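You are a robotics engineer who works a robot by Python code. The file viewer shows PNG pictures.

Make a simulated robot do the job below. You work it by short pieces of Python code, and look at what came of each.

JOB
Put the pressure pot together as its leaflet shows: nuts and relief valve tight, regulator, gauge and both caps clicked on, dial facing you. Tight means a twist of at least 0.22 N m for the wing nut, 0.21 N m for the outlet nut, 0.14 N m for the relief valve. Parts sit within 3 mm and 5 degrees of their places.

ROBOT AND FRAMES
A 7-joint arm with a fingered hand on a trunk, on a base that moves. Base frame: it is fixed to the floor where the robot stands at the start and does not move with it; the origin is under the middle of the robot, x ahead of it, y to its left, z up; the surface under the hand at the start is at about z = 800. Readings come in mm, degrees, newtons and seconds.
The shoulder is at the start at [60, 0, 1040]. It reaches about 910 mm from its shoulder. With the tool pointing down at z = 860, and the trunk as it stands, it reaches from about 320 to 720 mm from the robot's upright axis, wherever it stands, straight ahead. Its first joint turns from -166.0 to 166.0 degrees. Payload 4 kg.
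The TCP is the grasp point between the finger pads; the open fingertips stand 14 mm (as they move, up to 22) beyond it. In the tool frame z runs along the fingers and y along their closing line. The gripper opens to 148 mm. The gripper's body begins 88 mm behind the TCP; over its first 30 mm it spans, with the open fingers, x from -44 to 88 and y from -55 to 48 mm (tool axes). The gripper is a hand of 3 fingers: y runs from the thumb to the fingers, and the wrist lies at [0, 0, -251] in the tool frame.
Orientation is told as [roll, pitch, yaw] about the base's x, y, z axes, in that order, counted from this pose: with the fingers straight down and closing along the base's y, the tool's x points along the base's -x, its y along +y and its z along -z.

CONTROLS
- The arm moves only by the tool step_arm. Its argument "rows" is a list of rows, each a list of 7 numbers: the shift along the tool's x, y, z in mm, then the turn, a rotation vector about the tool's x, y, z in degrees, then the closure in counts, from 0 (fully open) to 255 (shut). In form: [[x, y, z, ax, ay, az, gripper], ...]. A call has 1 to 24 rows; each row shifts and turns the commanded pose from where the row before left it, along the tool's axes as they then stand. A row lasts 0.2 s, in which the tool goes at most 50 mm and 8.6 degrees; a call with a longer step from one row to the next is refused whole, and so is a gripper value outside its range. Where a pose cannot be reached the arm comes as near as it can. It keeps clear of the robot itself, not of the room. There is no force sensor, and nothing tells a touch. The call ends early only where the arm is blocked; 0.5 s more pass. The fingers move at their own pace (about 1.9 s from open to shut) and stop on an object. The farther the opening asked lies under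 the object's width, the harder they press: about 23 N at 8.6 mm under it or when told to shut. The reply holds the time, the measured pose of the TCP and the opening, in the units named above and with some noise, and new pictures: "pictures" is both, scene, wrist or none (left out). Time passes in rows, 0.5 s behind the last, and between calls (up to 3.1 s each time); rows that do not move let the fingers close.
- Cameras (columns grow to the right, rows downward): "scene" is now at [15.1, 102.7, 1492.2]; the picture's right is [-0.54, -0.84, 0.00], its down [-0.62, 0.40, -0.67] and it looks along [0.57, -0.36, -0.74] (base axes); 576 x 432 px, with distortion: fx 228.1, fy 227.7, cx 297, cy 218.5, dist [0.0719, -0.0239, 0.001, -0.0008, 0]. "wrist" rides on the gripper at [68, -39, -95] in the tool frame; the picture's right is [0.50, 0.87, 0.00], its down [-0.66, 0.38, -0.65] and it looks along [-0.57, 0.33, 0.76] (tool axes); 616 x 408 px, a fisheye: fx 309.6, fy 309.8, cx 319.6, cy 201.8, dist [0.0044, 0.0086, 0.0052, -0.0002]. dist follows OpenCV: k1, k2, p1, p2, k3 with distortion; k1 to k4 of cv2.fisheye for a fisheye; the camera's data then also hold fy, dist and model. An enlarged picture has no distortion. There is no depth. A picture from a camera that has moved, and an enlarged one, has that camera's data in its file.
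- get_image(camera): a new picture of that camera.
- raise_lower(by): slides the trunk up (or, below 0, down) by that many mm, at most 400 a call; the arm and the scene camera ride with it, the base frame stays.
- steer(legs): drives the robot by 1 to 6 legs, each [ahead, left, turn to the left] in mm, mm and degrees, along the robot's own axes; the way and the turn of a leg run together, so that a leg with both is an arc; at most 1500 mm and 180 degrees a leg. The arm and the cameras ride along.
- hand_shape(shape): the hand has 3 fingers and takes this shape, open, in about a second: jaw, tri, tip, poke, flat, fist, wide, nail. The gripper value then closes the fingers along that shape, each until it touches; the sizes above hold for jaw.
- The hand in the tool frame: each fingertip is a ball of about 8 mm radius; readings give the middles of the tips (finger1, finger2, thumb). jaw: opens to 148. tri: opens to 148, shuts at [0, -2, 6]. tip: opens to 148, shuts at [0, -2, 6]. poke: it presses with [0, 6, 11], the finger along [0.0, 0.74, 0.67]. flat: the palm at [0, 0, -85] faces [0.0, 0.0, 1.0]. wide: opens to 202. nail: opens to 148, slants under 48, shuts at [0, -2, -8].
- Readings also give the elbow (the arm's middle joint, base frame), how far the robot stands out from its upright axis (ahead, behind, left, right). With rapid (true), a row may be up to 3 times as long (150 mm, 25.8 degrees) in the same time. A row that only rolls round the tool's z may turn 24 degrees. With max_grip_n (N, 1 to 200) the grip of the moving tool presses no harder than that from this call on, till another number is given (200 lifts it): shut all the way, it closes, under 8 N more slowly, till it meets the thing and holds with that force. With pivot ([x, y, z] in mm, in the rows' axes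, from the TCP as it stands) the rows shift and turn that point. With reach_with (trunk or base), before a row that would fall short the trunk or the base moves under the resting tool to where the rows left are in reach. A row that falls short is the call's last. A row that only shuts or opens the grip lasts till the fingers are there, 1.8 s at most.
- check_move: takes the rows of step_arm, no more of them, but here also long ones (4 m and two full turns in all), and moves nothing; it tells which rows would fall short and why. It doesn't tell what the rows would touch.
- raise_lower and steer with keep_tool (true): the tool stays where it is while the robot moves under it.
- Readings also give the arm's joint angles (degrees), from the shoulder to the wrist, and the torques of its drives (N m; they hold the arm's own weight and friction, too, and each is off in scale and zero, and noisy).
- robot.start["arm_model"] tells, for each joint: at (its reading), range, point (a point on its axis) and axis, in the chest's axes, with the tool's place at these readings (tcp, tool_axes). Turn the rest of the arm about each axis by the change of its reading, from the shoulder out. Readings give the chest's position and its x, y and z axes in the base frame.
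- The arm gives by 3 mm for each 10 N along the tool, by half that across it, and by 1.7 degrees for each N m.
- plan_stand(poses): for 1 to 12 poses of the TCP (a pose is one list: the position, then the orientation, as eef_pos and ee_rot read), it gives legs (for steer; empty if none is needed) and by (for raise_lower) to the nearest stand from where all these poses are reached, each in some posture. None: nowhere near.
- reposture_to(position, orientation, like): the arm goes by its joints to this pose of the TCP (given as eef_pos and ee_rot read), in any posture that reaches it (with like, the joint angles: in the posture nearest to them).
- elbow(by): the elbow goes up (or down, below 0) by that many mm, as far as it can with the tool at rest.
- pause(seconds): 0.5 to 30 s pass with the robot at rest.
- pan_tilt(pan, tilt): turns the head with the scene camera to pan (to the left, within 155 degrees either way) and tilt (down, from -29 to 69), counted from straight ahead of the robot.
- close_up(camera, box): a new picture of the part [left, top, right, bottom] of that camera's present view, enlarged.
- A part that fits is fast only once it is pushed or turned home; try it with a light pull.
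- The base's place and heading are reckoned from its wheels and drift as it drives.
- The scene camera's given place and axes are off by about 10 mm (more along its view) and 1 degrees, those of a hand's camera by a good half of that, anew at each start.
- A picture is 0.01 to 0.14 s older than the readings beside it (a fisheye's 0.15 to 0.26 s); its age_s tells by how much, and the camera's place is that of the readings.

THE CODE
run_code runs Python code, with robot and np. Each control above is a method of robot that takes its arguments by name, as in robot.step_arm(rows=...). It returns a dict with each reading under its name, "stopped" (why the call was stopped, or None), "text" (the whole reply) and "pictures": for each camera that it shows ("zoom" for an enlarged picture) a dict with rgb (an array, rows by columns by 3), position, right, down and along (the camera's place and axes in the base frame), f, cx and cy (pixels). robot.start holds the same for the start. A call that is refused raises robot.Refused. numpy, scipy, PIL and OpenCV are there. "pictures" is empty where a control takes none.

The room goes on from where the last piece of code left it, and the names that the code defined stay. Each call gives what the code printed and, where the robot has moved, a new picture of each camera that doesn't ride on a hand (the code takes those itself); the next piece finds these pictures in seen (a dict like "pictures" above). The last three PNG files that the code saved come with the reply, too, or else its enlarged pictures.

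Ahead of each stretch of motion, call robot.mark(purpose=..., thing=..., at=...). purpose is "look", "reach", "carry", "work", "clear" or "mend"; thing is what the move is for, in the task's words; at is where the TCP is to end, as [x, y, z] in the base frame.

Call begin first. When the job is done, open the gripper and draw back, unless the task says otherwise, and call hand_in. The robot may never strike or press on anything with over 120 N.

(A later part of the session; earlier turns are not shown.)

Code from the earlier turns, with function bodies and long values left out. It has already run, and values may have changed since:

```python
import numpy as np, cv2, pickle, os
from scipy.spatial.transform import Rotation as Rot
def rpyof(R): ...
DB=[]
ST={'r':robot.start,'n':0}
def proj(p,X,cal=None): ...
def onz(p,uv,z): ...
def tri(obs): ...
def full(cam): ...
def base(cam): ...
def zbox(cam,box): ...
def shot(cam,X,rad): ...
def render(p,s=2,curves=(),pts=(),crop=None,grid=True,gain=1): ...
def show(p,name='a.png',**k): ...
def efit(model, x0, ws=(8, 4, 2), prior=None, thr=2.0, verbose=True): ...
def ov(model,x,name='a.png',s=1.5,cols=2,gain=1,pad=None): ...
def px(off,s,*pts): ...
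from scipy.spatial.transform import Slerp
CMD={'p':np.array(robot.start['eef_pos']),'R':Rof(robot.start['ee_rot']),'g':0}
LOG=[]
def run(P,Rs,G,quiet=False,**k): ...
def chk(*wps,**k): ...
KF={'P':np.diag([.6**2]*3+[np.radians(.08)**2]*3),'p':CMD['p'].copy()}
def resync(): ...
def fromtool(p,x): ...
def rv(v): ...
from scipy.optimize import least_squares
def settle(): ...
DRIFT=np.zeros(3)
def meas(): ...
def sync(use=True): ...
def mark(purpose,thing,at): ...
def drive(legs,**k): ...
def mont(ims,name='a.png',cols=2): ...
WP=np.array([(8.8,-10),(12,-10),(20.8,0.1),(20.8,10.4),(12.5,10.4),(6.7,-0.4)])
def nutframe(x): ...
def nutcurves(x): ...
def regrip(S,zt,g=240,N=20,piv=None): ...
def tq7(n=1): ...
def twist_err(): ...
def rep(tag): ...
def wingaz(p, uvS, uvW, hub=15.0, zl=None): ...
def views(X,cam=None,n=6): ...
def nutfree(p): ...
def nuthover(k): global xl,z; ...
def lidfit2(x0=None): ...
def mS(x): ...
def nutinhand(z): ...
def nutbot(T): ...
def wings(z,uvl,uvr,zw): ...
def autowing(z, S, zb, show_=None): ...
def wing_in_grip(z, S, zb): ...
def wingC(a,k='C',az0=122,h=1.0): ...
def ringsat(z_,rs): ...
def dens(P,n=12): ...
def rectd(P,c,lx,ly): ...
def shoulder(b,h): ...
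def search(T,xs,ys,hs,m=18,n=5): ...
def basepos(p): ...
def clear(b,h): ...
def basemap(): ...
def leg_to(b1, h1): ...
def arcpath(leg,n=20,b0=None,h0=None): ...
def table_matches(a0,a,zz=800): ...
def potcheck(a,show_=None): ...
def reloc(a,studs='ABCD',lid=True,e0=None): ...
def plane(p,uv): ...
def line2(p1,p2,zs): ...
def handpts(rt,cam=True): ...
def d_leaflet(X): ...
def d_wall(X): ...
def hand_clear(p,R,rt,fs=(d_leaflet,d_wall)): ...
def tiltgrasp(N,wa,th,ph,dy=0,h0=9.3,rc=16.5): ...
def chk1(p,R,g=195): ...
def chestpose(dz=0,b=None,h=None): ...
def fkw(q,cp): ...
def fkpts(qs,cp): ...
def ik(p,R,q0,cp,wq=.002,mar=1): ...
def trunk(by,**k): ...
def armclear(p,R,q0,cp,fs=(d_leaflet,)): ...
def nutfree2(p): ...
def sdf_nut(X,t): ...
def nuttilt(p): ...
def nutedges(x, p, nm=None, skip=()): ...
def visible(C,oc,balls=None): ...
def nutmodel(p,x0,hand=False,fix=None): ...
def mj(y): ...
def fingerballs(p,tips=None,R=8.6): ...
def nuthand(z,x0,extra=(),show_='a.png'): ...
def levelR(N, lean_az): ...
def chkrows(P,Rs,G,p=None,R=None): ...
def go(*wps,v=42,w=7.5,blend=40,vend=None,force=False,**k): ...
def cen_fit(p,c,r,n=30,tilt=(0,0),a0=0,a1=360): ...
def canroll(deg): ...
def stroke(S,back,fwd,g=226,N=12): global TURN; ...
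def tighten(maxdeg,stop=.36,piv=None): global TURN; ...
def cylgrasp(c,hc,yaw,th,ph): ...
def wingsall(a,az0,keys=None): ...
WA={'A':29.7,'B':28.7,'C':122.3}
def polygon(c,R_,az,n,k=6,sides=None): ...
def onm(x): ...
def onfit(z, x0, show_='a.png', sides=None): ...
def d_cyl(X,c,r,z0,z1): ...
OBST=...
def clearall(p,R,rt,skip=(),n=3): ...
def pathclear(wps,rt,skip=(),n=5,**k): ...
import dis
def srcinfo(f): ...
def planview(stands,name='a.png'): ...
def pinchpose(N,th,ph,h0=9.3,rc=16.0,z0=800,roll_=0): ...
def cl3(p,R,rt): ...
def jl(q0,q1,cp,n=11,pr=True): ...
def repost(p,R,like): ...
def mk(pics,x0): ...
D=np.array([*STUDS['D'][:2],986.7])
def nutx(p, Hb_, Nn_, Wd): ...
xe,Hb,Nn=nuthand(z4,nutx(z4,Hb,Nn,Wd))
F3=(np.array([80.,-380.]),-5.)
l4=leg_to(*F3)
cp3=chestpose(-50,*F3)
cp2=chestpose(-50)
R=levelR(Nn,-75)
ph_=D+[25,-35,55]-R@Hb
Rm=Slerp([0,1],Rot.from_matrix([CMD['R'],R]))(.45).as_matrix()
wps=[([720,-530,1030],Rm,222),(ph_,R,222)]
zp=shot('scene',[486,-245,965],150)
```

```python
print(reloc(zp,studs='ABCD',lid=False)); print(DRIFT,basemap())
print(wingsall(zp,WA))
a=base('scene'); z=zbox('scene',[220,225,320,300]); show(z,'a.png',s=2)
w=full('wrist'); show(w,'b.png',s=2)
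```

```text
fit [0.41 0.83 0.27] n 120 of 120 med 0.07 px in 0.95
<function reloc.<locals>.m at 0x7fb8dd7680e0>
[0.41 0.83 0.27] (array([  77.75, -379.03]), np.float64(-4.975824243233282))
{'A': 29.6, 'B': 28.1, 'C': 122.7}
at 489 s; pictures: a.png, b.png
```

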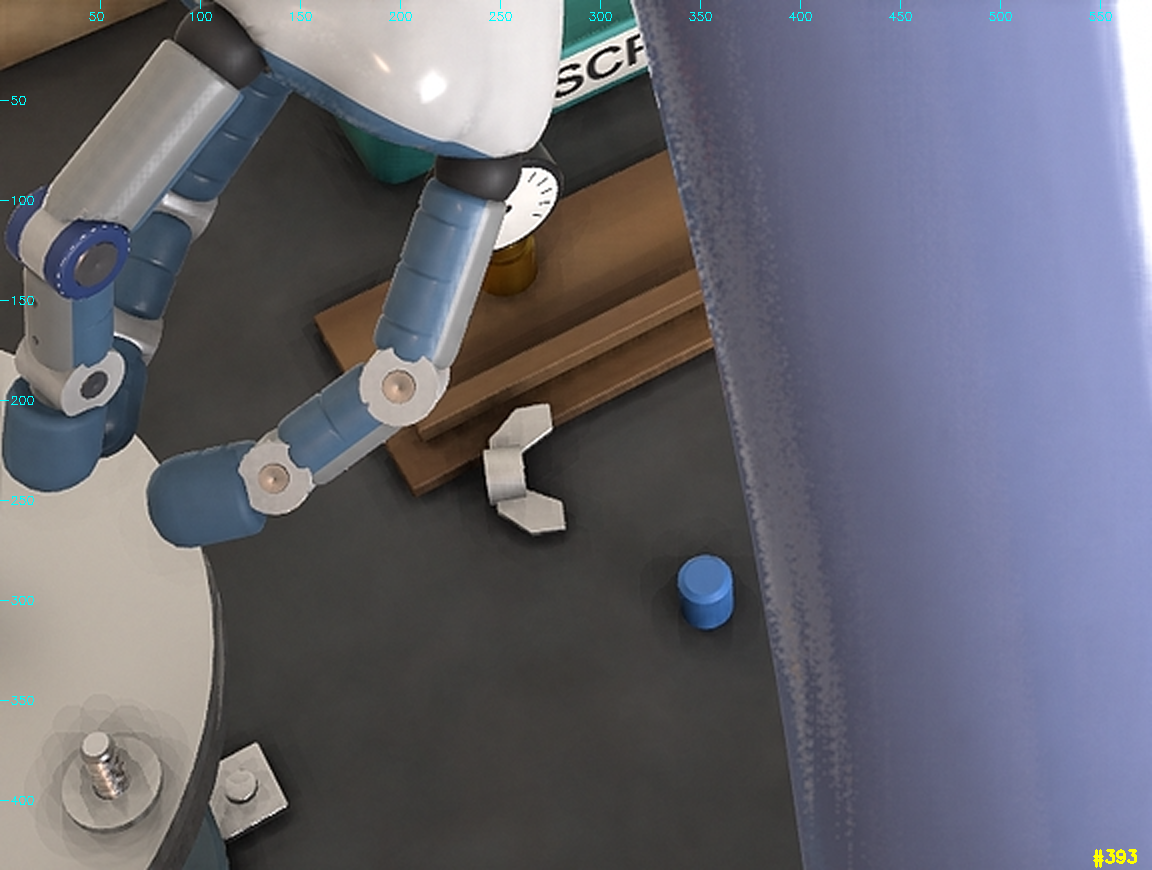

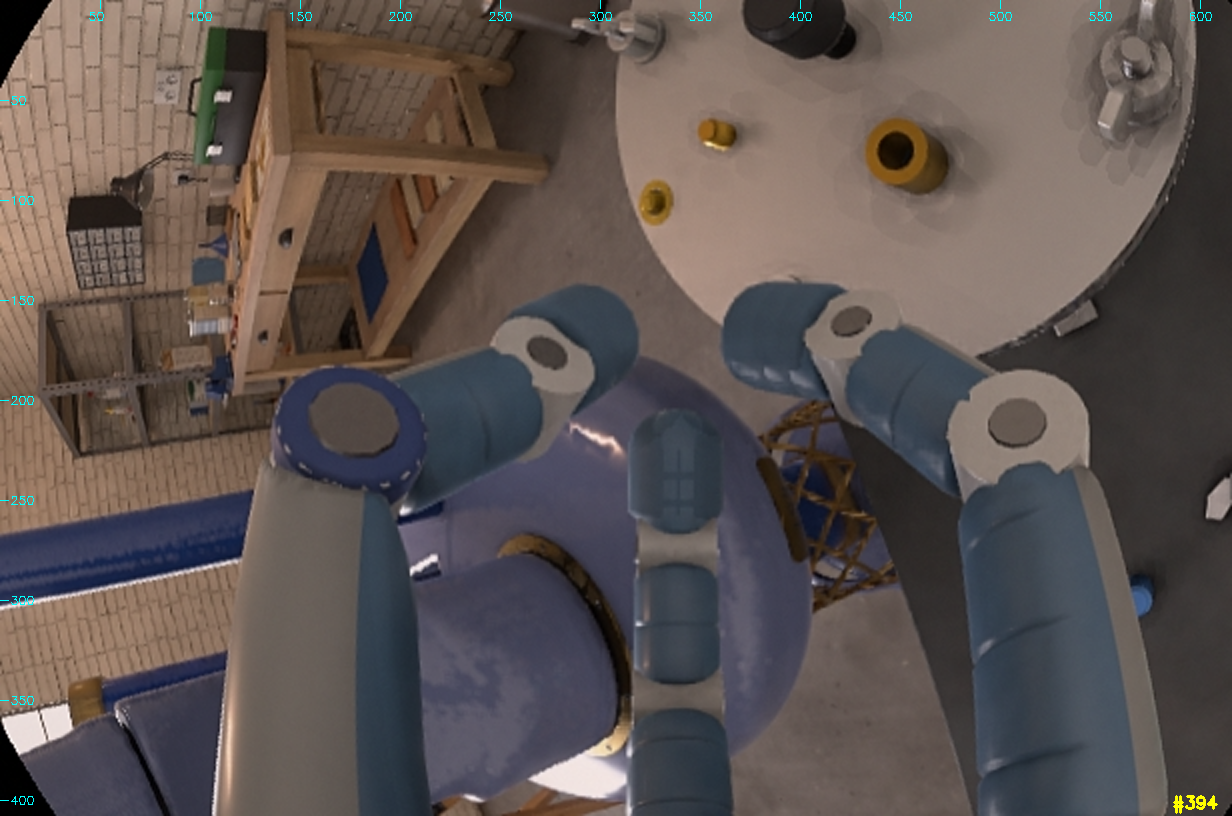

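```python
z=DB[393]
hubc=onz(z,px(0,2,(505,475)),809)[0]; print(hubc)
print('wing tips',onz(z,px(0,2,(550,405),(552,425),(565,527),(560,505)),809))
print('board',onz(z,px(0,2,(415,487),(712,340),(316,318)),806), 'rail',onz(z,px(0,2,(421,428),(700,290),(412,412)),814))
print('blue',onz(z,px(0,2,(705,578)),818))
z5=shot('scene',hubc,32); show(z5,'a.png',s=2.5)
```

```text
[ 517.4 -461.6  809. ]
wing tips [[ 531.12 -487.68  809.  ]
 [ 524.19 -484.04  809.  ]
 [ 489.53 -466.86  809.  ]
 [ 497.26 -469.91  809.  ]]
board [[ 532.9  -436.55  806.  ]
 [ 521.61 -546.61  806.  ]
 [ 610.44 -443.26  806.  ]] rail [[ 546.15 -447.72  814.  ]
 [ 536.26 -552.15  814.  ]
 [ 553.23 -448.49  814.  ]]
blue [[ 443.24 -489.82  818.  ]]
at 489 s; pictures: a.png
```

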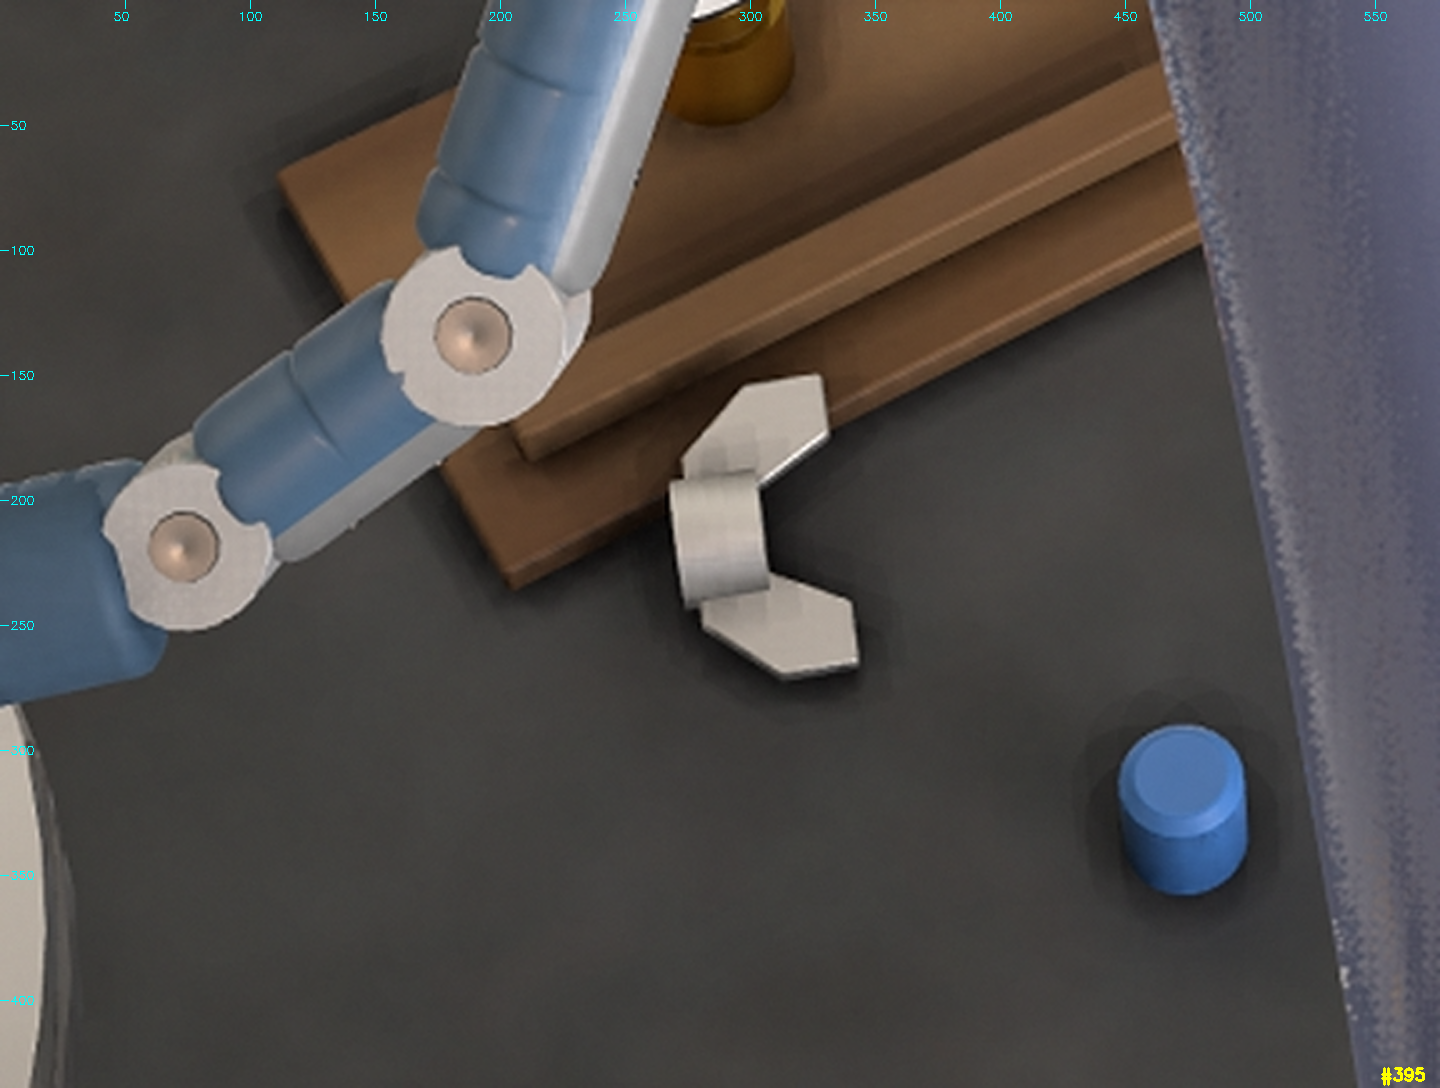

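```python
def toX(top,Rn):
    N=Rn[:,2]; ax=np.cross([0,0,1],N); s=np.linalg.norm(ax); t=ax/max(s,1e-9)*np.degrees(np.arctan2(s,N[2])); w0=rv(t).T@Rn[:,0]
    return np.r_[top,t[:2],np.degrees(np.arctan2(w0[1],w0[0]))]
def nutR(x):
    f=nutframe(x); return (f(np.eye(3))-f(np.zeros((1,3)))).T
def lying(v):  # x,y,z of hub top, azimuth of axis, roll (far wing up), pitch
    n=np.array([np.cos(np.radians(v[3])),np.sin(np.radians(v[3])),0]); w=np.cross([0,0,1.],n); Rn=np.c_[w,np.cross(n,w),n]
    Rn=Rn@rv([v[5],0,0])@rv([0,0,v[4]]); return toX(v[:3],Rn)
v0=np.array([514,-466,809,-117,20,0.]); x0=lying(v0); print(nutR(x0))
uv=px(0,2.5,(745,385),(820,375),(829,433),(682,462),(857,660),(852,602),(782,675),(703,622))
sgn=np.sign(nutR(x0)[2,1])
P3=np.array([[20.8,1.8,.1],[20.8,1.8,10.4],[12.5,1.8,10.4],[12,1.8,-10],[-20.8,1.8,10.4],[-12.5,1.8,10.4],[-20.8,1.8,.1],[-12,1.8,-10]])*[1,sgn,1]
s=least_squares(lambda v:np.r_[(proj(z5,nutframe(lying(v))(P3))-uv).ravel(),(v[2]-809)*3,v[5]/2],v0); v1=s.x; print(v1,np.abs(s.fun).max())
m=nutmodel(z5,lying(v1)); v2=efit(lambda v:m(lying(v)),v1,ws=(3,2),prior=lambda v:[(v[2]-809)*3,v[5]/2])
xl=lying(v2); ov(m,xl,'a.png',pad=30); print(nutframe(xl)(np.r_[P3,P3*[1,-1,1]]))
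```

```text
[[ 0.84 -0.3  -0.45]
 [-0.43  0.16 -0.89]
 [ 0.34  0.94  0.  ]]
[ 514.42 -467.41  809.01 -116.22   15.41   -0.3 ] 1.3648230067534541
fit [ 514.91 -467.32  809.01 -116.08   16.21    0.9 ] n 191 of 194 med 0.18 px in 0.89
[[ 532.3  -476.07  816.54]
 [ 527.78 -485.32  816.37]
 [ 520.63 -481.79  814.06]
 [ 529.17 -463.25  814.24]
 [ 491.98 -467.6   804.76]
 [ 499.12 -471.14  807.08]
 [ 496.5  -458.35  804.93]
 [ 508.52 -453.03  807.54]
 [ 533.23 -476.46  813.08]
 [ 528.7  -485.72  812.92]
 [ 521.56 -482.18  810.6 ]
 [ 530.1  -463.65  810.78]
 [ 492.9  -467.99  801.31]
 [ 500.05 -471.53  803.62]
 [ 497.43 -458.74  801.47]
 [ 509.44 -453.42  804.09]]
at 489 s; pictures: a.png
```

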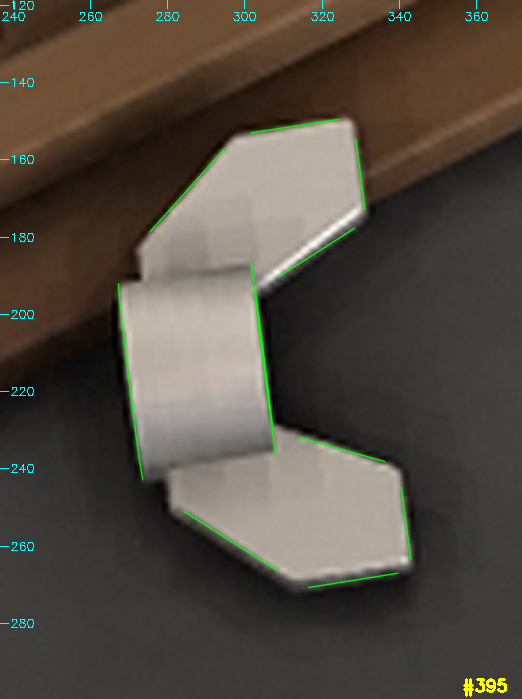

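```python
Rl=nutR(xl); wl,ul,nl=Rl.T; top=xl[:3].copy(); print(wl,ul,nl)
# planar grasp: hand plane through the three wanted ball centres
def planar(top,wl,nl,zn=808.4,zf=814.2,zt=809.,rt=15.6,nt=5.6):
    wh=np.r_[wl[:2],0]; wh/=np.linalg.norm(wh); nh=np.r_[nl[:2],0]; nh/=np.linalg.norm(nh)
    T=top+nt*nh; T[2]=zt
    c=top+(nt-1.5*rt)*nh; c[2]=(zn+zf)/2
    dz=(zf-zn)/2; hw=.866*rt; e=wh*np.sqrt(1-(dz/hw)**2)+np.array([0,0,dz/hw])
    y=c-T; y-=e*(y@e); y/=np.linalg.norm(y); zt_=np.cross(e,y); zt_*=-np.sign(zt_[2]); R=np.c_[np.cross(y,zt_),y,zt_]
    cen=(T+2*c)/3; return cen-6*R[:,2],R
pg,Rg=planar(top,wl,nl); print(pg,rpyof(Rg))
def balls(p,R,rt): return p+np.array([[.866*rt,.5*rt,6],[-.866*rt,.5*rt,6],[0,-rt,6]])@R.T
for rt in (15.6,17,20,22): B=balls(pg,Rg,rt); print(rt,np.round(B,1).tolist(),sdf_nut(B,xl))
Hb0=Rg.T@(top-12.1*nl-pg); Nn0=Rg.T@nl; print(Hb0,Nn0)
OBST['washD']=([413,-305],14,960,966)
for az in (-140,-130,-120,-110):
    R=levelR(Nn0,az); row=[]
    for eng in (2,4,6,8):
        p=D+[0,0,-eng]-R@Hb0; c=clearall(p,R,16); row.append((round(c['flange'],1),round(c['washD'],1)))
    print(az,row,np.round(p-251*R[:,2]))
    for bx in (-40,-80,-120):
        cp_=chestpose(-48,np.array([bx,-375.]),-5)
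        print('    ',bx,[ (np.round(q).tolist(),round(e,1)) for q,e in [ik(p,R,np.array(g),cp_)[:2] for g in ([20,30,-10,130,90,60,30.],)]])
```

```text
[ 0.86 -0.43  0.28] [-0.26  0.11  0.96] [-0.44 -0.9  -0.02]
[ 517.9  -458.29  816.37] [  5.54 -12.4  -26.34]
15.6 [[510.8, -445.5, 808.4], [534.4, -457.2, 814.2], [512.7, -472.4, 809.1]] [ 5.5  13.99  0.06]
17 [[510.0, -444.3, 808.2], [535.8, -457.1, 814.5], [512.1, -473.7, 808.9]] [ 6.58 15.28  0.  ]
20 [[508.4, -441.8, 807.8], [538.7, -456.8, 815.2], [510.8, -476.4, 808.6]] [ 9.16 18.09  0.91]
22 [[507.3, -440.2, 807.5], [540.6, -456.7, 815.7], [510.0, -478.2, 808.5]] [11.   19.98  1.48]
[0.3  1.96 7.5 ] [-0.   -1.   -0.08]
-140 [(-0.8, 2.8), (-2.5, 1.0), (-4.4, -0.8), (-6.2, -2.6)] [ 216. -470. 1001.]
     -40 [([9.0, 47.0, -11.0, 146.0, 113.0, 100.0, -8.0], np.float64(13.7))]
     -80 [([18.0, 43.0, 2.0, 144.0, 119.0, 88.0, -7.0], np.float64(0.0))]
     -120 [([16.0, 44.0, 3.0, 137.0, 121.0, 84.0, -2.0], np.float64(0.0))]
-130 [(-2.6, 2.8), (-4.5, 1.0), (-6.4, -0.8), (-8.1, -2.6)] [ 247. -502. 1001.]
     -40 [([24.0, 43.0, 1.0, 143.0, 102.0, 86.0, -6.0], np.float64(0.0))]
     -80 [([22.0, 44.0, 2.0, 137.0, 105.0, 84.0, -1.0], np.float64(0.0))]
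     -120 [([20.0, 45.0, 3.0, 130.0, 107.0, 82.0, 5.0], np.float64(0.0))]
-120 [(-3.4, 2.8), (-5.2, 1.0), (-6.8, -0.8), (-8.8, -2.6)] [ 284. -528. 1001.]
     -40 [([25.0, 44.0, 1.0, 135.0, 90.0, 84.0, 1.0], np.float64(0.0))]
     -80 [([23.0, 45.0, 2.0, 128.0, 93.0, 83.0, 7.0], np.float64(0.0))]
     -120 [([21.0, 47.0, 3.0, 121.0, 95.0, 82.0, 12.0], np.float64(0.0))]
-110 [(-4.5, 2.8), (-6.2, 1.0), (-8.1, -0.8), (-10.1, -2.6)] [ 325. -547. 1001.]
     -40 [([25.0, 46.0, 2.0, 126.0, 80.0, 86.0, 8.0], np.float64(0.0))]
     -80 [([23.0, 47.0, 2.0, 119.0, 82.0, 85.0, 14.0], np.float64(0.0))]
     -120 [([23.0, 50.0, 6.0, 111.0, 83.0, 83.0, 19.0], np.float64(0.0))]
at 489 s; pictures: none, as the robot has not moved
```

```python
w=DB[394]; print('bench feet',onz(w,px(0,2,(545,168),(512,70),(412,358)),0))
def sdfn(X,x):
    Y=(np.atleast_2d(X)-x[:3])@nutR(x); r_=np.hypot(Y[:,0],Y[:,1])
    a=np.c_[np.maximum(r_-9,4.39-r_),np.maximum(Y[:,2],-12.1-Y[:,2])]
    dh=np.linalg.norm(np.maximum(a,0),axis=1)+np.minimum(a.max(1),0)
    d2=np.array([-cv2.pointPolygonTest(WP.astype(np.float32).reshape(-1,1,2),(float(abs(y[0])),float(y[2])),True) for y in Y])
    b=np.c_[d2,np.abs(Y[:,1])-1.8]; dw=np.linalg.norm(np.maximum(b,0),axis=1)+np.minimum(b.max(1),0)
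    return np.c_[dh,dw]
for rt in (15.6,17,20,22): B=balls(pg,Rg,rt); print(rt,np.round(sdfn(B,xl),1).tolist(),np.round((B-xl[:3])@Rl,1).tolist())
print(cl3(pg,Rg,21)); c=clearall(pg,Rg,21); print([(k,round(c[k])) for k in sorted(c,key=c.get)[:4]])
for tl in (0,5,8,11):
    R=rv(tl*np.array([-np.sin(np.radians(40)),np.cos(np.radians(40)),0]))@levelR(Nn0,-140); row=[]
    for eng in (2,4,6,8):
        p=D+[0,0,-eng]-R@Hb0; c=clearall(p,R,16); row.append((round(c['flange'],1),round(c['washD'],1)))
    print(tl,np.round(R[:,2],2),row)
F4=(np.array([-100.,-372.]),-5.); l5=leg_to(*F4); print(l5)
cp4=chestpose(-48,*F4); print(ik(pg,Rg,np.array([0,60,0,90,0,90,-30.]),cp4)[:2])
```

```text
bench feet [[ -596.57   930.24     0.  ]
 [ -538.11  1395.02     0.  ]
 [-1935.83  1026.63     0.  ]]
15.6 [[7.2, 8.0], [7.5, 8.0], [6.9, 8.5]] [[-13.0, 2.8, -17.8], [13.9, 1.0, -17.8], [0.3, 0.1, 5.5]]
17 [[8.5, 8.9], [8.9, 9.0], [8.1, 9.1]] [[-14.3, 3.0, -18.5], [15.1, 1.0, -18.5], [0.3, -0.0, 6.9]]
20 [[11.4, 11.2], [11.8, 11.5], [10.7, 10.6]] [[-16.8, 3.3, -20.0], [17.7, 1.0, -20.0], [0.3, -0.3, 9.9]]
22 [[13.3, 12.9], [13.7, 13.3], [12.5, 11.5]] [[-18.6, 3.5, -21.0], [19.5, 0.9, -21.0], [0.2, -0.4, 11.9]]
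{'red': 379.6, 'leaflet': 205.2, 'wall': 495.7, 'table': -0.7}
[('table', -1), ('gauge', 22), ('blue', 28), ('flange', 51)]
0 [ 0.76  0.64 -0.08] [(-0.8, 2.8), (-2.5, 1.0), (-4.4, -0.8), (-6.2, -2.6)]
5 [ 0.76  0.63 -0.17] [(1.1, 3.5), (-0.8, 1.6), (-2.7, -0.3), (-4.5, -2.1)]
8 [ 0.75  0.63 -0.22] [(2.1, 3.8), (0.2, 1.9), (-1.7, 0.1), (-3.5, -1.7)]
11 [ 0.74  0.62 -0.27] [(3.1, 4.2), (1.2, 2.3), (-0.6, 0.4), (-2.4, -1.4)]
[-177.6834664104539, -8.451231512838607, -0.024175756766718237]
(array([ 12.7 ,  50.63,  12.24,  92.9 , -17.85,  24.63, -59.8 ]), np.float64(0.00017606527743956385))
at 489 s; pictures: none, as the robot has not moved
```

```python
mark('mend','wing nut',pg)
r=drive([[float(v) for v in l5]],keep_tool=True)
resync(); CMD['p'],CMD['R']=meas(); KF['p']=CMD['p'].copy()
zp=shot('scene',[486,-245,965],150); reloc(zp,studs='ABCD',lid=False); print(DRIFT,basemap())
Rm=Slerp([0,1],Rot.from_matrix([CMD['R'],Rg]))(.6).as_matrix()
pre=pg-45*Rg[:,2]
wps=[([480,-440,1020],Rm,210),(pre-60*Rg[:,2],Rg,207),(pre,Rg,207)]
print(pathclear(wps,22)); chk(*wps)
show(zp,'a.png',s=1.5)
```

```text
base (map) [ -99.99 -371.28    0.  ] -5.1770868705152076 None
t 493.3 pos [ 437.67 -341.11 1058.1 ] rot [ -53.8    -3.2  -167.63] err [0.2 0.2 0.3] [ 0.  -0.  -0.1] gap 19.2 g 222 
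  q [5.0, 42.6, -10.8, 77.0, 49.1, 98.1, 49.0] tq [0.11, -16.63, -0.52, -5.85, 0.63, 0.5, -0.01] 
  tips [[16.2, 8.9, 5.8], [-15.6, 9.2, 5.9], [-0.5, -17.1, 5.6]] chest [-101.0, -369.3, 1107.1] 
fit [-1.22  0.95  0.4 ] n 115 of 120 med 0.13 px in 0.97
[-1.22  0.95  0.4 ] (array([-101.36, -372.4 ]), np.float64(-5.054986516117183))
24 [(31.1, 'gauge'), (41.6, 'blue'), (42.5, 'flange'), (42.9, 'table'), (66.0, 'wnA')]
[(31.1, 'gauge'), (41.6, 'blue'), (42.5, 'flange'), (42.9, 'table'), (66.0, 'wnA')]
24 rows: every row is in reach
fingertips at the last pose, as now bent (base frame): [[498.0, -444.0, 851.0], [525.0, -458.0, 858.0], [501.0, -475.0, 852.0]]
at 493 s; pictures: scene, a.png
```

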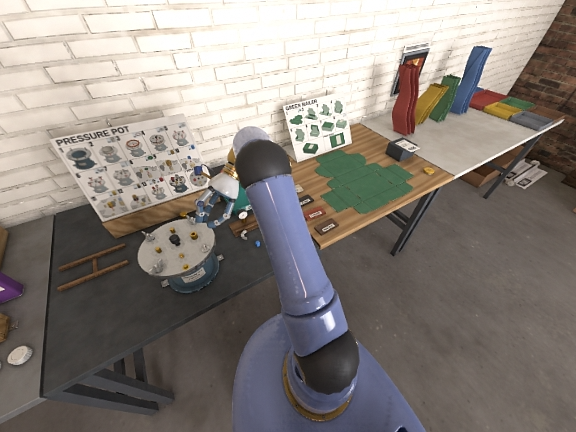

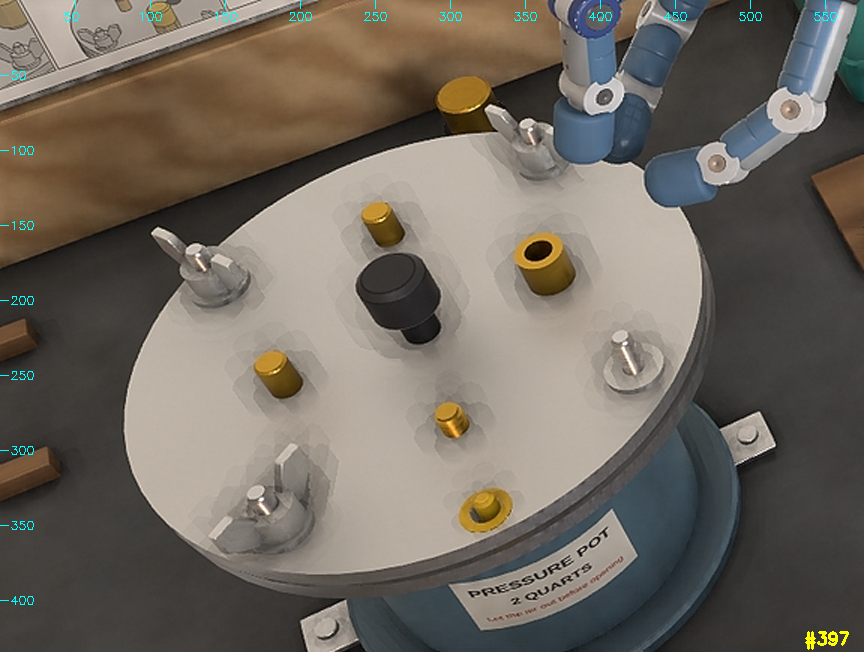

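```python
go(*wps,v=40,vend=5); settle(); sync()
z6=shot('wrist',xl[:3]-4*nl,36)
def fitlying(z,v,pz=2.):
    m=nutmodel(z,lying(v)); v=efit(lambda v:m(lying(v)),v,ws=(10,6,3),prior=lambda v:[(v[2]-809.5)/pz,v[5]/2])
    m=nutmodel(z,lying(v)); return efit(lambda v:m(lying(v)),v,ws=(3,2),prior=lambda v:[(v[2]-809.5)/pz,v[5]/2])
v3=fitlying(z6,v2)
show(z6,'a.png',s=1.5,curves=nutcurves(lying(v3)))
```

```text
t 499.2 pos [ 507.85 -458.49  858.3 ] rot [  5.6 -12.4 -26.3] err [ 0.5  -0.58 -1.81] [ 0.05 -0.03  0.05] gap 25.9 g 207 
  q [7.5, 43.7, 4.8, 96.1, -3.2, 26.9, -71.2] tq [0.1, -17.36, 0.4, -5.15, -0.01, -0.26, 0.0] 
  tips [[18.7, 10.4, 6.2], [-18.6, 10.7, 5.9], [0.4, -21.3, 5.5]] chest [-100.6, -368.9, 1107.6] 
fit [ 514.59 -467.4   809.06 -116.14   18.12   -0.1 ] n 168 of 197 med 0.23 px in 0.82
fit [ 514.66 -467.4   808.98 -116.21   18.47   -0.07] n 166 of 198 med 0.19 px in 0.87
at 500 s; pictures: scene, a.png
```

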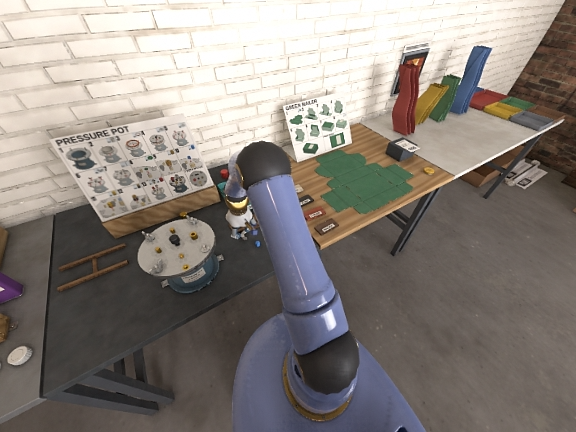

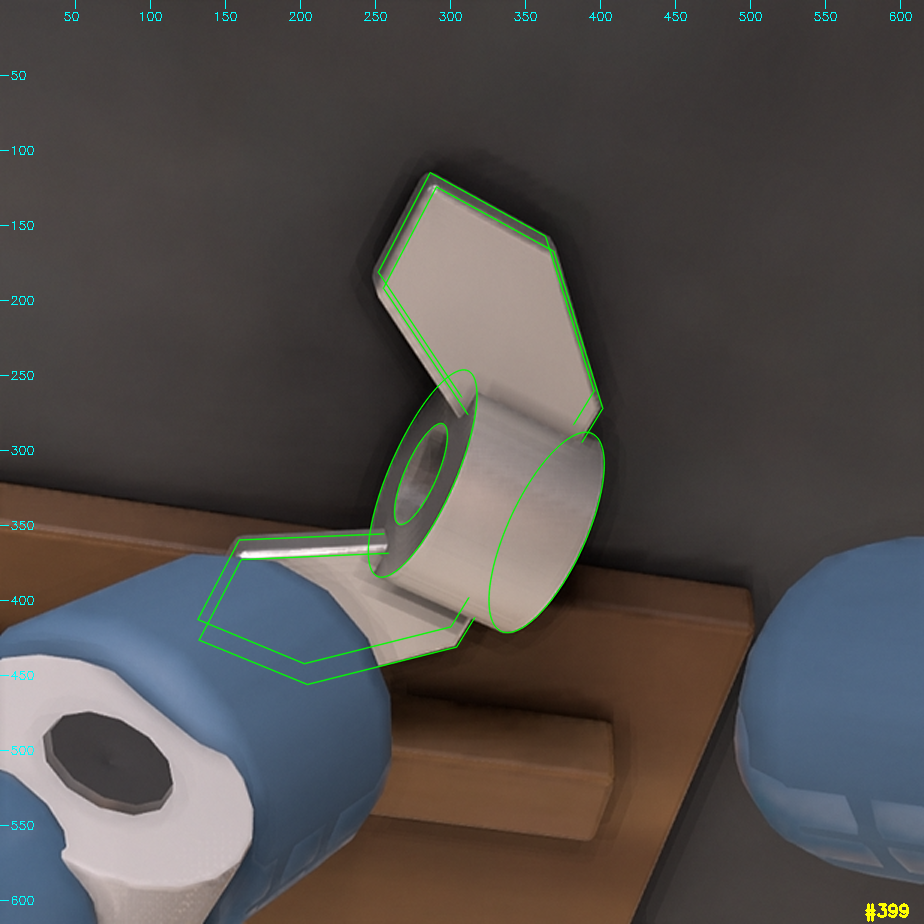

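```python
xl=lying(v3); Rl=nutR(xl); wl,ul,nl=Rl.T; top=xl[:3].copy()
print('board corner bottom/top',onz(z6,px(0,1.5,(745,590)),800),onz(z6,px(0,1.5,(752,632)),806),onz(z6,px(0,1.5,(752,632)),807))
print('rail front bottom',onz(z6,px(0,1.5,(608,722)),806),'front top',onz(z6,px(0,1.5,(612,770),(400,745)),814),'back top',onz(z6,px(0,1.5,(597,838)),814))
print(tri([(z6,px(0,1.5,(752,632))[0]),(z5,px(0,2.5,(512,572))[0])]),tri([(z6,px(0,1.5,(612,770))[0]),(z5,px(0,2.5,(527,445))[0])]))
pg,Rg=planar(top,wl,nl,zn=808.2,zf=814.2,zt=808.8)
for rt in (15.6,19.5): B=balls(pg,Rg,rt); print(rt,np.round(B,1).tolist(),np.round(sdfn(B,xl),1).tolist(),np.round((B-xl[:3])@Rl,1).tolist())
```

```text
board corner bottom/top [[ 533.33 -435.91  800.  ]] [[ 532.82 -435.77  806.  ]] [[ 531.84 -436.05  807.  ]]
rail front bottom [[ 546.33 -447.16  806.  ]] front top [[ 544.18 -447.28  814.  ]
 [ 542.7  -467.4   814.  ]] back top [[ 554.54 -447.25  814.  ]]
(array([ 531.44, -436.1 ,  807.3 ]), [0.09, 0.09]) (array([ 544.3 , -447.07,  813.67]), [0.24, 0.24])
15.6 [[510.5, -445.6, 808.2], [534.2, -457.2, 814.2], [512.5, -472.5, 808.9]] [[7.1, 8.0], [7.6, 8.0], [6.8, 8.4]] [[-12.9, 3.5, -17.8], [14.0, 0.8, -17.8], [0.3, -0.2, 5.5]]
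19.5 [[508.4, -442.4, 807.6], [537.9, -456.9, 815.1], [510.9, -476.0, 808.5]] [[10.8, 10.8], [11.3, 11.1], [10.1, 10.3]] [[-16.3, 4.0, -19.7], [17.4, 0.7, -19.7], [0.3, -0.6, 9.4]]
at 500 s; pictures: none, as the robot has not moved
```

```python
off=np.array([-1.9,.3,0]); pg2=pg+off
go((pg2-18*Rg[:,2]+[0,0,0],Rg,213),(pg2+[0,0,.7],Rg,213),v=14,vend=2,blend=8)
z7=shot('wrist',xl[:3]-4*nl,32); v4=fitlying(z7,v3,1.)
print(np.round((balls(CMD['p'],CMD['R'],19.5)-lying(v4)[:3])@nutR(lying(v4)),1))
show(z7,'a.png',s=1.5,curves=nutcurves(lying(v4)))
```

```text
t 501.2 pos [ 516.65 -457.63  817.3 ] rot [  5.6 -12.3 -26.3] err [0.93 0.44 0.38] [ 0.14  0.52 -0.14] gap 23.6 g 213 
  q [7.1, 49.7, 4.5, 93.3, -3.7, 23.7, -70.8] tq [0.42, -17.14, 0.54, -5.0, -0.05, -0.17, -0.03] 
  tips [[16.7, 10.4, 5.8], [-17.1, 10.0, 6.6], [0.1, -20.5, 5.7]] chest [-100.7, -368.8, 1107.7] 
fit [ 513.3  -467.34  809.42 -116.84   21.31    2.74] n 131 of 196 med 0.76 px in 0.47
fit [ 513.4  -467.25  809.33 -116.39   21.15    2.99] n 115 of 197 med 0.44 px in 0.59
[[-17.    4.4 -19.4]
 [ 16.5  -0.5 -19.9]
 [ -0.    0.4   9.5]]
at 501 s; pictures: scene, a.png
```

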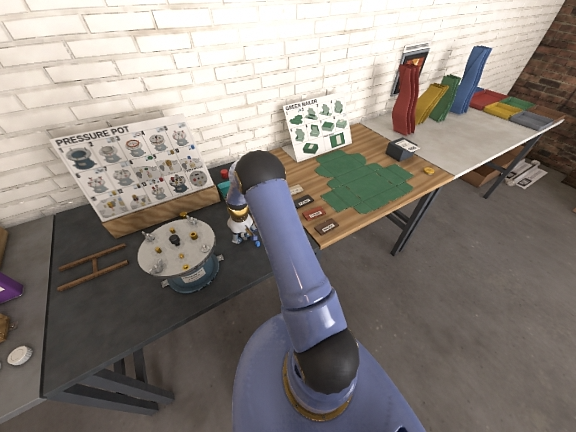

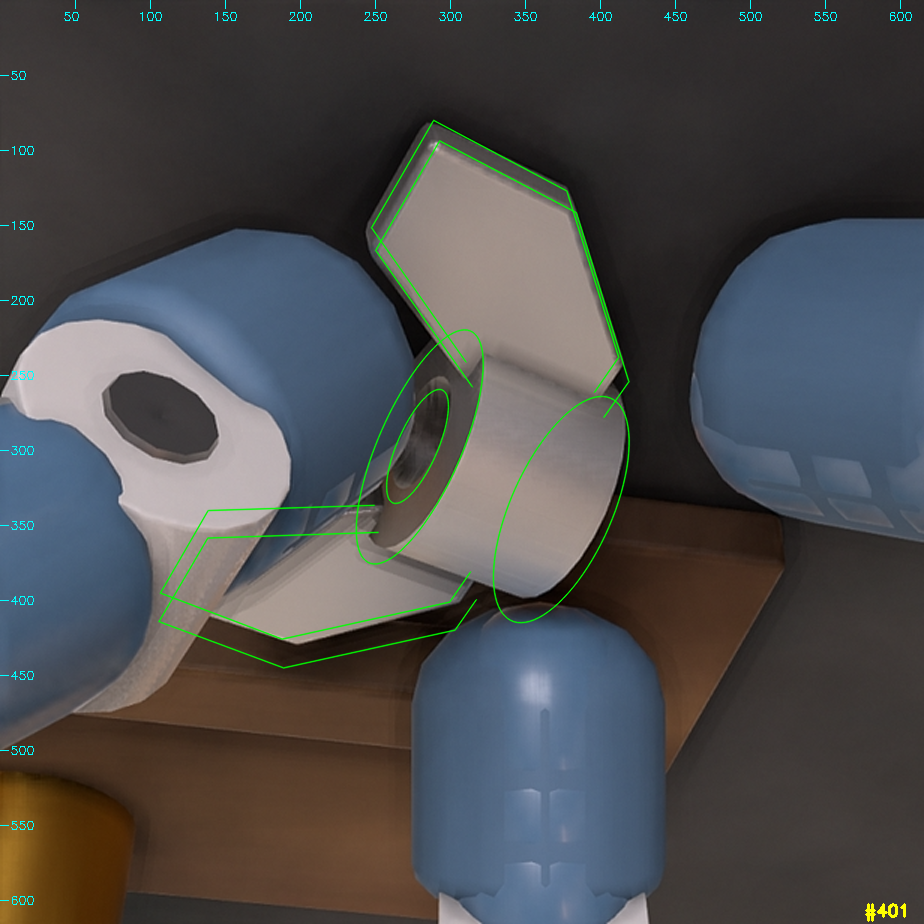

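```python
uv=px(0,1.5,(292,144),(247,230),(571,209),(613,370),(298,643),(463,602),(422,438))
sgn=np.sign(nutR(xl)[2,1])
P3=np.array([[-20.8,1.8,10.4],[-12.5,1.8,10.4],[-20.8,1.8,.1],[-12,1.8,-10],[20.8,1.8,.1],[12,1.8,-10],[0,0,0]])*[1,sgn,1]
uv[0]=px(0,1.5,(433,147))[0]; uv[1]=px(0,1.5,(375,250))[0]
print(proj(z7,nutframe(lying(v4))(P3))*1.5)
s=least_squares(lambda v:np.r_[(proj(z7,nutframe(lying(v))(P3))-uv).ravel(),(v[2]-809)*1,v[5]/1],v4); print(s.x,np.round(s.fun,1))
m=nutmodel(z7,lying(s.x)); v4=efit(lambda v:m(lying(v)),s.x,ws=(5,3,2),prior=lambda v:[(v[2]-809)/2,v[5]/2])
print(np.round((balls(CMD['p'],CMD['R'],19.8)-lying(v4)[:3])@nutR(lying(v4)),1))
show(z7,'a.png',s=1.5,curves=nutcurves(lying(v4)))
```

```text
[[439.   140.13]
 [375.03 249.7 ]
 [575.68 211.95]
 [628.14 380.95]
 [282.94 667.24]
 [454.35 629.39]
 [416.12 445.55]]
[ 516.96 -466.99  805.18 -115.51   19.38    0.82] [ 0.6  0.3  0.3  1.4 -2.9  1.1  5.3 -1.7 -0.   0.9 -1.7  1.6 -1.7 -3.4 -3.8  0.8]
fit [ 516.   -466.96  805.85 -116.09   18.94    0.  ] n 161 of 197 med 0.16 px in 0.81
[[-17.9   8.7 -18.3]
 [ 16.2   5.  -18.3]
 [ -1.2   3.9  11.3]]
at 501 s; pictures: a.png
```

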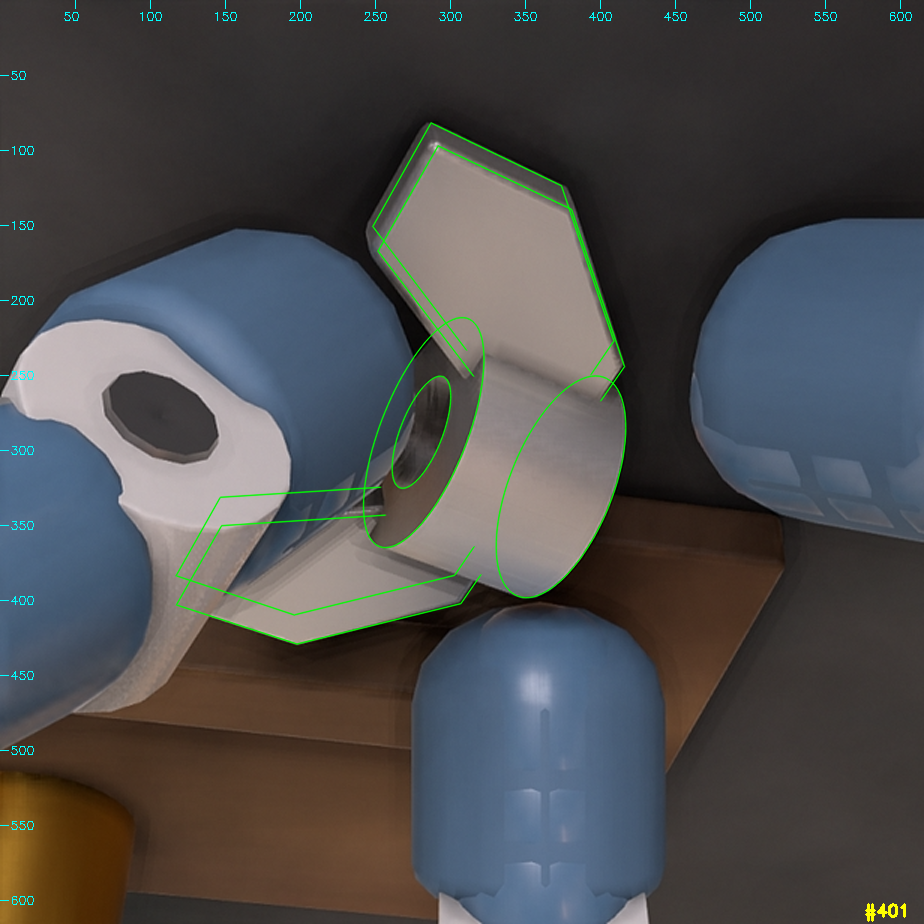

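```python
go((CMD['p']+[.3,.2,-2.6],None,213),v=6,vend=2); settle()
z7=shot('wrist',xl[:3]-4*nl,32)
m=nutmodel(z7,lying(v4)); v5=efit(lambda v:m(lying(v)),v4,ws=(6,3,2),prior=lambda v:[(v[2]-807)/3,v[5]/2])
tips=np.array(ST['r']['fingertips'])
print(np.round((CMD['p']+tips@CMD['R'].T-lying(v5)[:3])@nutR(lying(v5)),1))
print([l['joint torques'] for l in LOG[-5:]])
sc=shot('scene',[517,-460,815],40)
mont([render(z7,s=1.3,curves=nutcurves(lying(v5))),render(sc,s=1.8)],'a.png')
```

```text
t 501.7 pos [ 516.15 -457.83  815.6 ] rot [  5.7 -12.5 -26.2] err [0.13 0.04 1.28] [ 0.14  0.3  -0.02] gap 24.2 g 213 
  q [7.1, 49.8, 4.4, 93.3, -3.7, 23.5, -70.8] tq [-0.63, -13.48, 0.41, -3.36, -0.04, -0.14, 0.04] 
  tips [[16.9, 9.7, 5.0], [-17.1, 10.0, 6.6], [0.1, -20.5, 5.7]] chest [-101.1, -368.8, 1107.7] 
fit [ 515.34 -466.84  806.27 -116.06   18.87    0.02] n 158 of 196 med 0.18 px in 0.84
[[-17.8   6.5 -18.5]
 [ 15.9   1.3 -18.9]
 [ -1.5   1.1  11.5]]
[[0.1, -17.36, 0.4, -5.15, -0.01, -0.26, 0.0], [0.11, -16.99, 0.37, -5.39, -0.04, -0.17, -0.01], [0.42, -17.14, 0.54, -5.0, -0.05, -0.17, -0.03], [-0.63, -13.48, 0.41, -3.36, -0.04, -0.14, 0.04], [-0.47, -14.11, 0.51, -3.59, 0.05, -0.03, 0.03]]
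montage scaled 0.8919961427193829
at 502 s; pictures: scene, a.png
```

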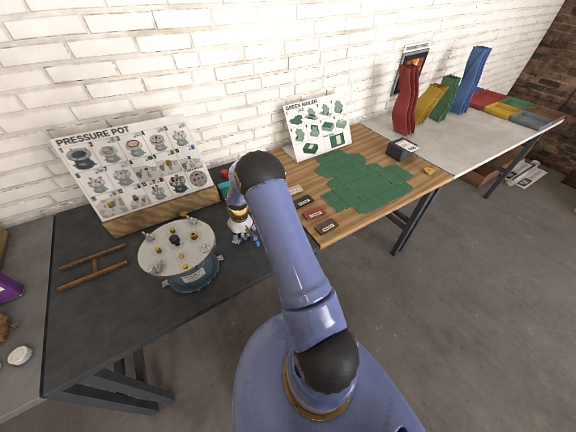

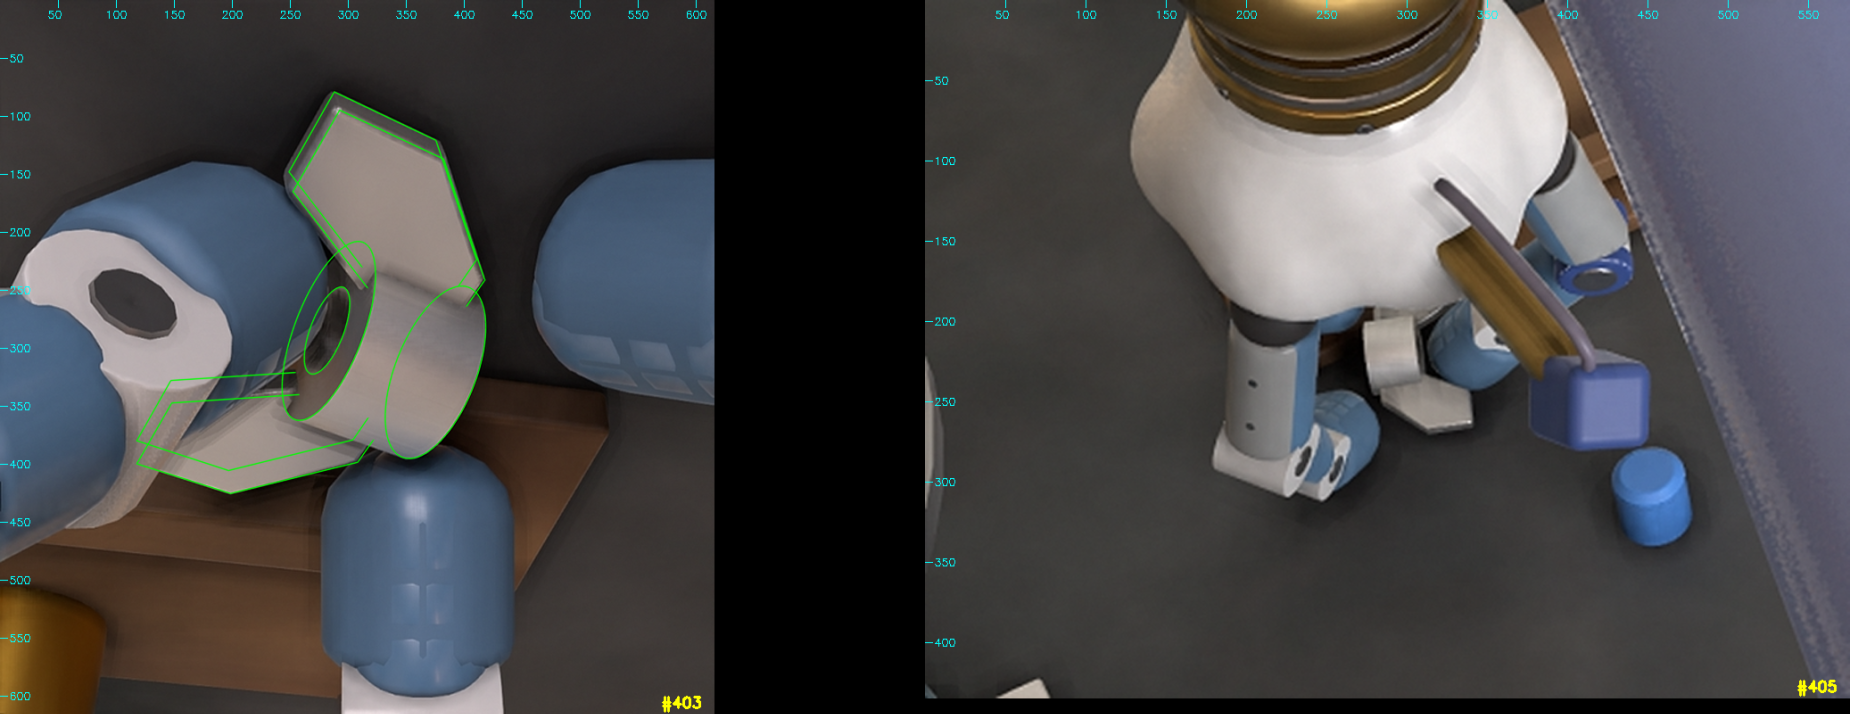

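```python
p0=CMD['p'].copy(); R=CMD['R'].copy()
run(np.array([p0+[0,0,d] for d in (.8,1.,1.,1.,1.,1.)]),[R]*6,[216,226,234,234,234,234],max_grip_n=5)
run(np.array([p0+[-.5*d,0,1+d] for d in (1,3,6,8)]),[R]*4,[234]*4); settle()
z8=shot('wrist',xl[:3]-4*nl+[-4,0,8],30)
vv=v5+[-5.5,.3,12.5,0,-6,6]
m=nutmodel(z8,lying(vv),hand=True); v6=efit(lambda v:m(lying(v)),vv,ws=(12,8,4,2),prior=lambda v:[(v[2]-vv[2])/3,v[5]/10])
tips=np.array(ST['r']['fingertips'])
print(np.round((CMD['p']+tips@CMD['R'].T-lying(v6)[:3])@nutR(lying(v6)),1))
show(z8,'a.png',s=1.5,curves=nutcurves(lying(v6)))
```

```text
t 503.9 pos [ 516.55 -457.73  815.1 ] rot [  5.7 -12.7 -26.3] err [ 0.53  0.14 -0.22] [ 0.05  0.12 -0.12] gap 16.8 g 234 
  q [7.2, 49.7, 4.5, 93.5, -3.8, 23.2, -70.8] tq [0.28, -16.81, 0.16, -4.59, -0.11, -0.02, -0.02] 
  tips [[11.4, 6.8, 4.4], [-12.2, 6.6, 4.3], [0.1, -15.8, 4.8]] chest [-100.7, -368.8, 1107.6] 
t 505.1 pos [ 511.95 -458.76  824.8 ] rot [  5.7 -12.7 -26.3] err [-0.06 -0.89  1.48] [ 0.05  0.12 -0.12] gap 16.8 g 234 
  q [6.2, 48.3, 3.1, 94.7, -1.1, 23.4, -72.9] tq [-0.02, -17.64, 0.14, -5.31, -0.06, -0.14, 0.0] 
  tips [[11.4, 6.8, 4.4], [-12.2, 6.6, 4.3], [0.1, -15.8, 4.8]] chest [-100.6, -368.9, 1107.8] 
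Traceback (most recent call last):
  File "code250", line 7, in <module>
    m=nutmodel(z8,lying(vv),hand=True); v6=efit(lambda v:m(lying(v)),vv,ws=(12,8,4,2),prior=lambda v:[(v[2]-vv[2])/3,v[5]/10])
  File "code182", line 27, in nutmodel
    for B in hand:
             ^^^^
TypeError: 'bool' object is not iterable
at 506 s; pictures: scene, 1016_zoom.png
```

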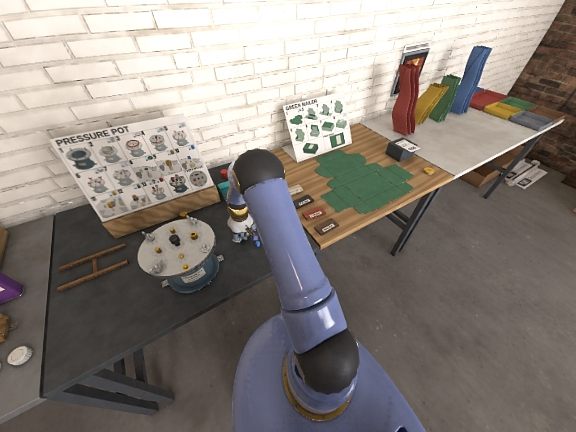

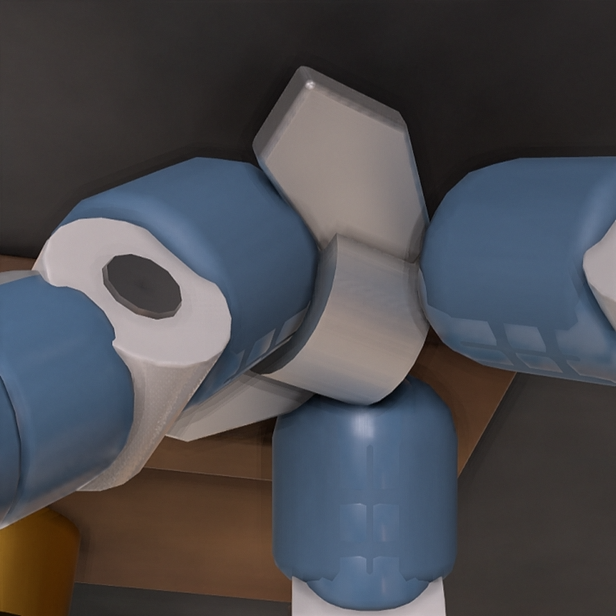

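```python
uv=np.array([(311,85),(262,158),(402,122),(187,440)],float)
P3=np.array([[-20.8,1.8,10.4],[-12.5,1.8,10.4],[-20.8,1.8,.1],[20.8,1.8,.1]])*[1,sgn,1]
s=least_squares(lambda v:np.r_[(proj(z8,nutframe(lying(v))(P3))-uv).ravel(),(v[2]-vv[2])*.5,(v[5]-6)/3],vv); print(s.x,np.round(s.fun,1))
def handballs(p):
    t=p['tips']; out=[]
    for k in range(3):
        u=np.r_[t[k][:2],0]; u/=np.linalg.norm(u)
        for s_ in (0,6,12,18,24,30): out.append(fromtool(p,t[k]+s_*(.72*u-[0,0,.69])))
    return out
dis.dis(nutmodel.__code__) if False else None
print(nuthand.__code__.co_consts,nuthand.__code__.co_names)
x8,Hb,Nn=nuthand(z8,lying(s.x))
tips=np.array(ST['r']['fingertips']); print(np.round((CMD['p']+tips@CMD['R'].T-x8[:3])@nutR(x8),1))
```

```text
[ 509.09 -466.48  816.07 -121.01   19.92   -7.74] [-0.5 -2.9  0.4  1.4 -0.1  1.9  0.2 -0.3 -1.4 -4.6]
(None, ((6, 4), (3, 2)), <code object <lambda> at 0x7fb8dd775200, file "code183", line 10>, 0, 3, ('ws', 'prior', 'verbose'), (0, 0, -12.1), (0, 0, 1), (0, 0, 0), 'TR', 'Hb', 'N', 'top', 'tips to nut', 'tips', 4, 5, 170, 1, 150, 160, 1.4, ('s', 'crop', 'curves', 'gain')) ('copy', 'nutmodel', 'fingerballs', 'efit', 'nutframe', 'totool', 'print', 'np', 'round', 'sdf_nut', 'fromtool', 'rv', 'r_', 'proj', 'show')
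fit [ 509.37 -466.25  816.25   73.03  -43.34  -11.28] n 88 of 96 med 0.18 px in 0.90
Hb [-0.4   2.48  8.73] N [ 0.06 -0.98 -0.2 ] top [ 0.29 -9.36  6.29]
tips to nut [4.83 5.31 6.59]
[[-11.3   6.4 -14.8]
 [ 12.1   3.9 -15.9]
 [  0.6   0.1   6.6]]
at 506 s; pictures: a.png
```

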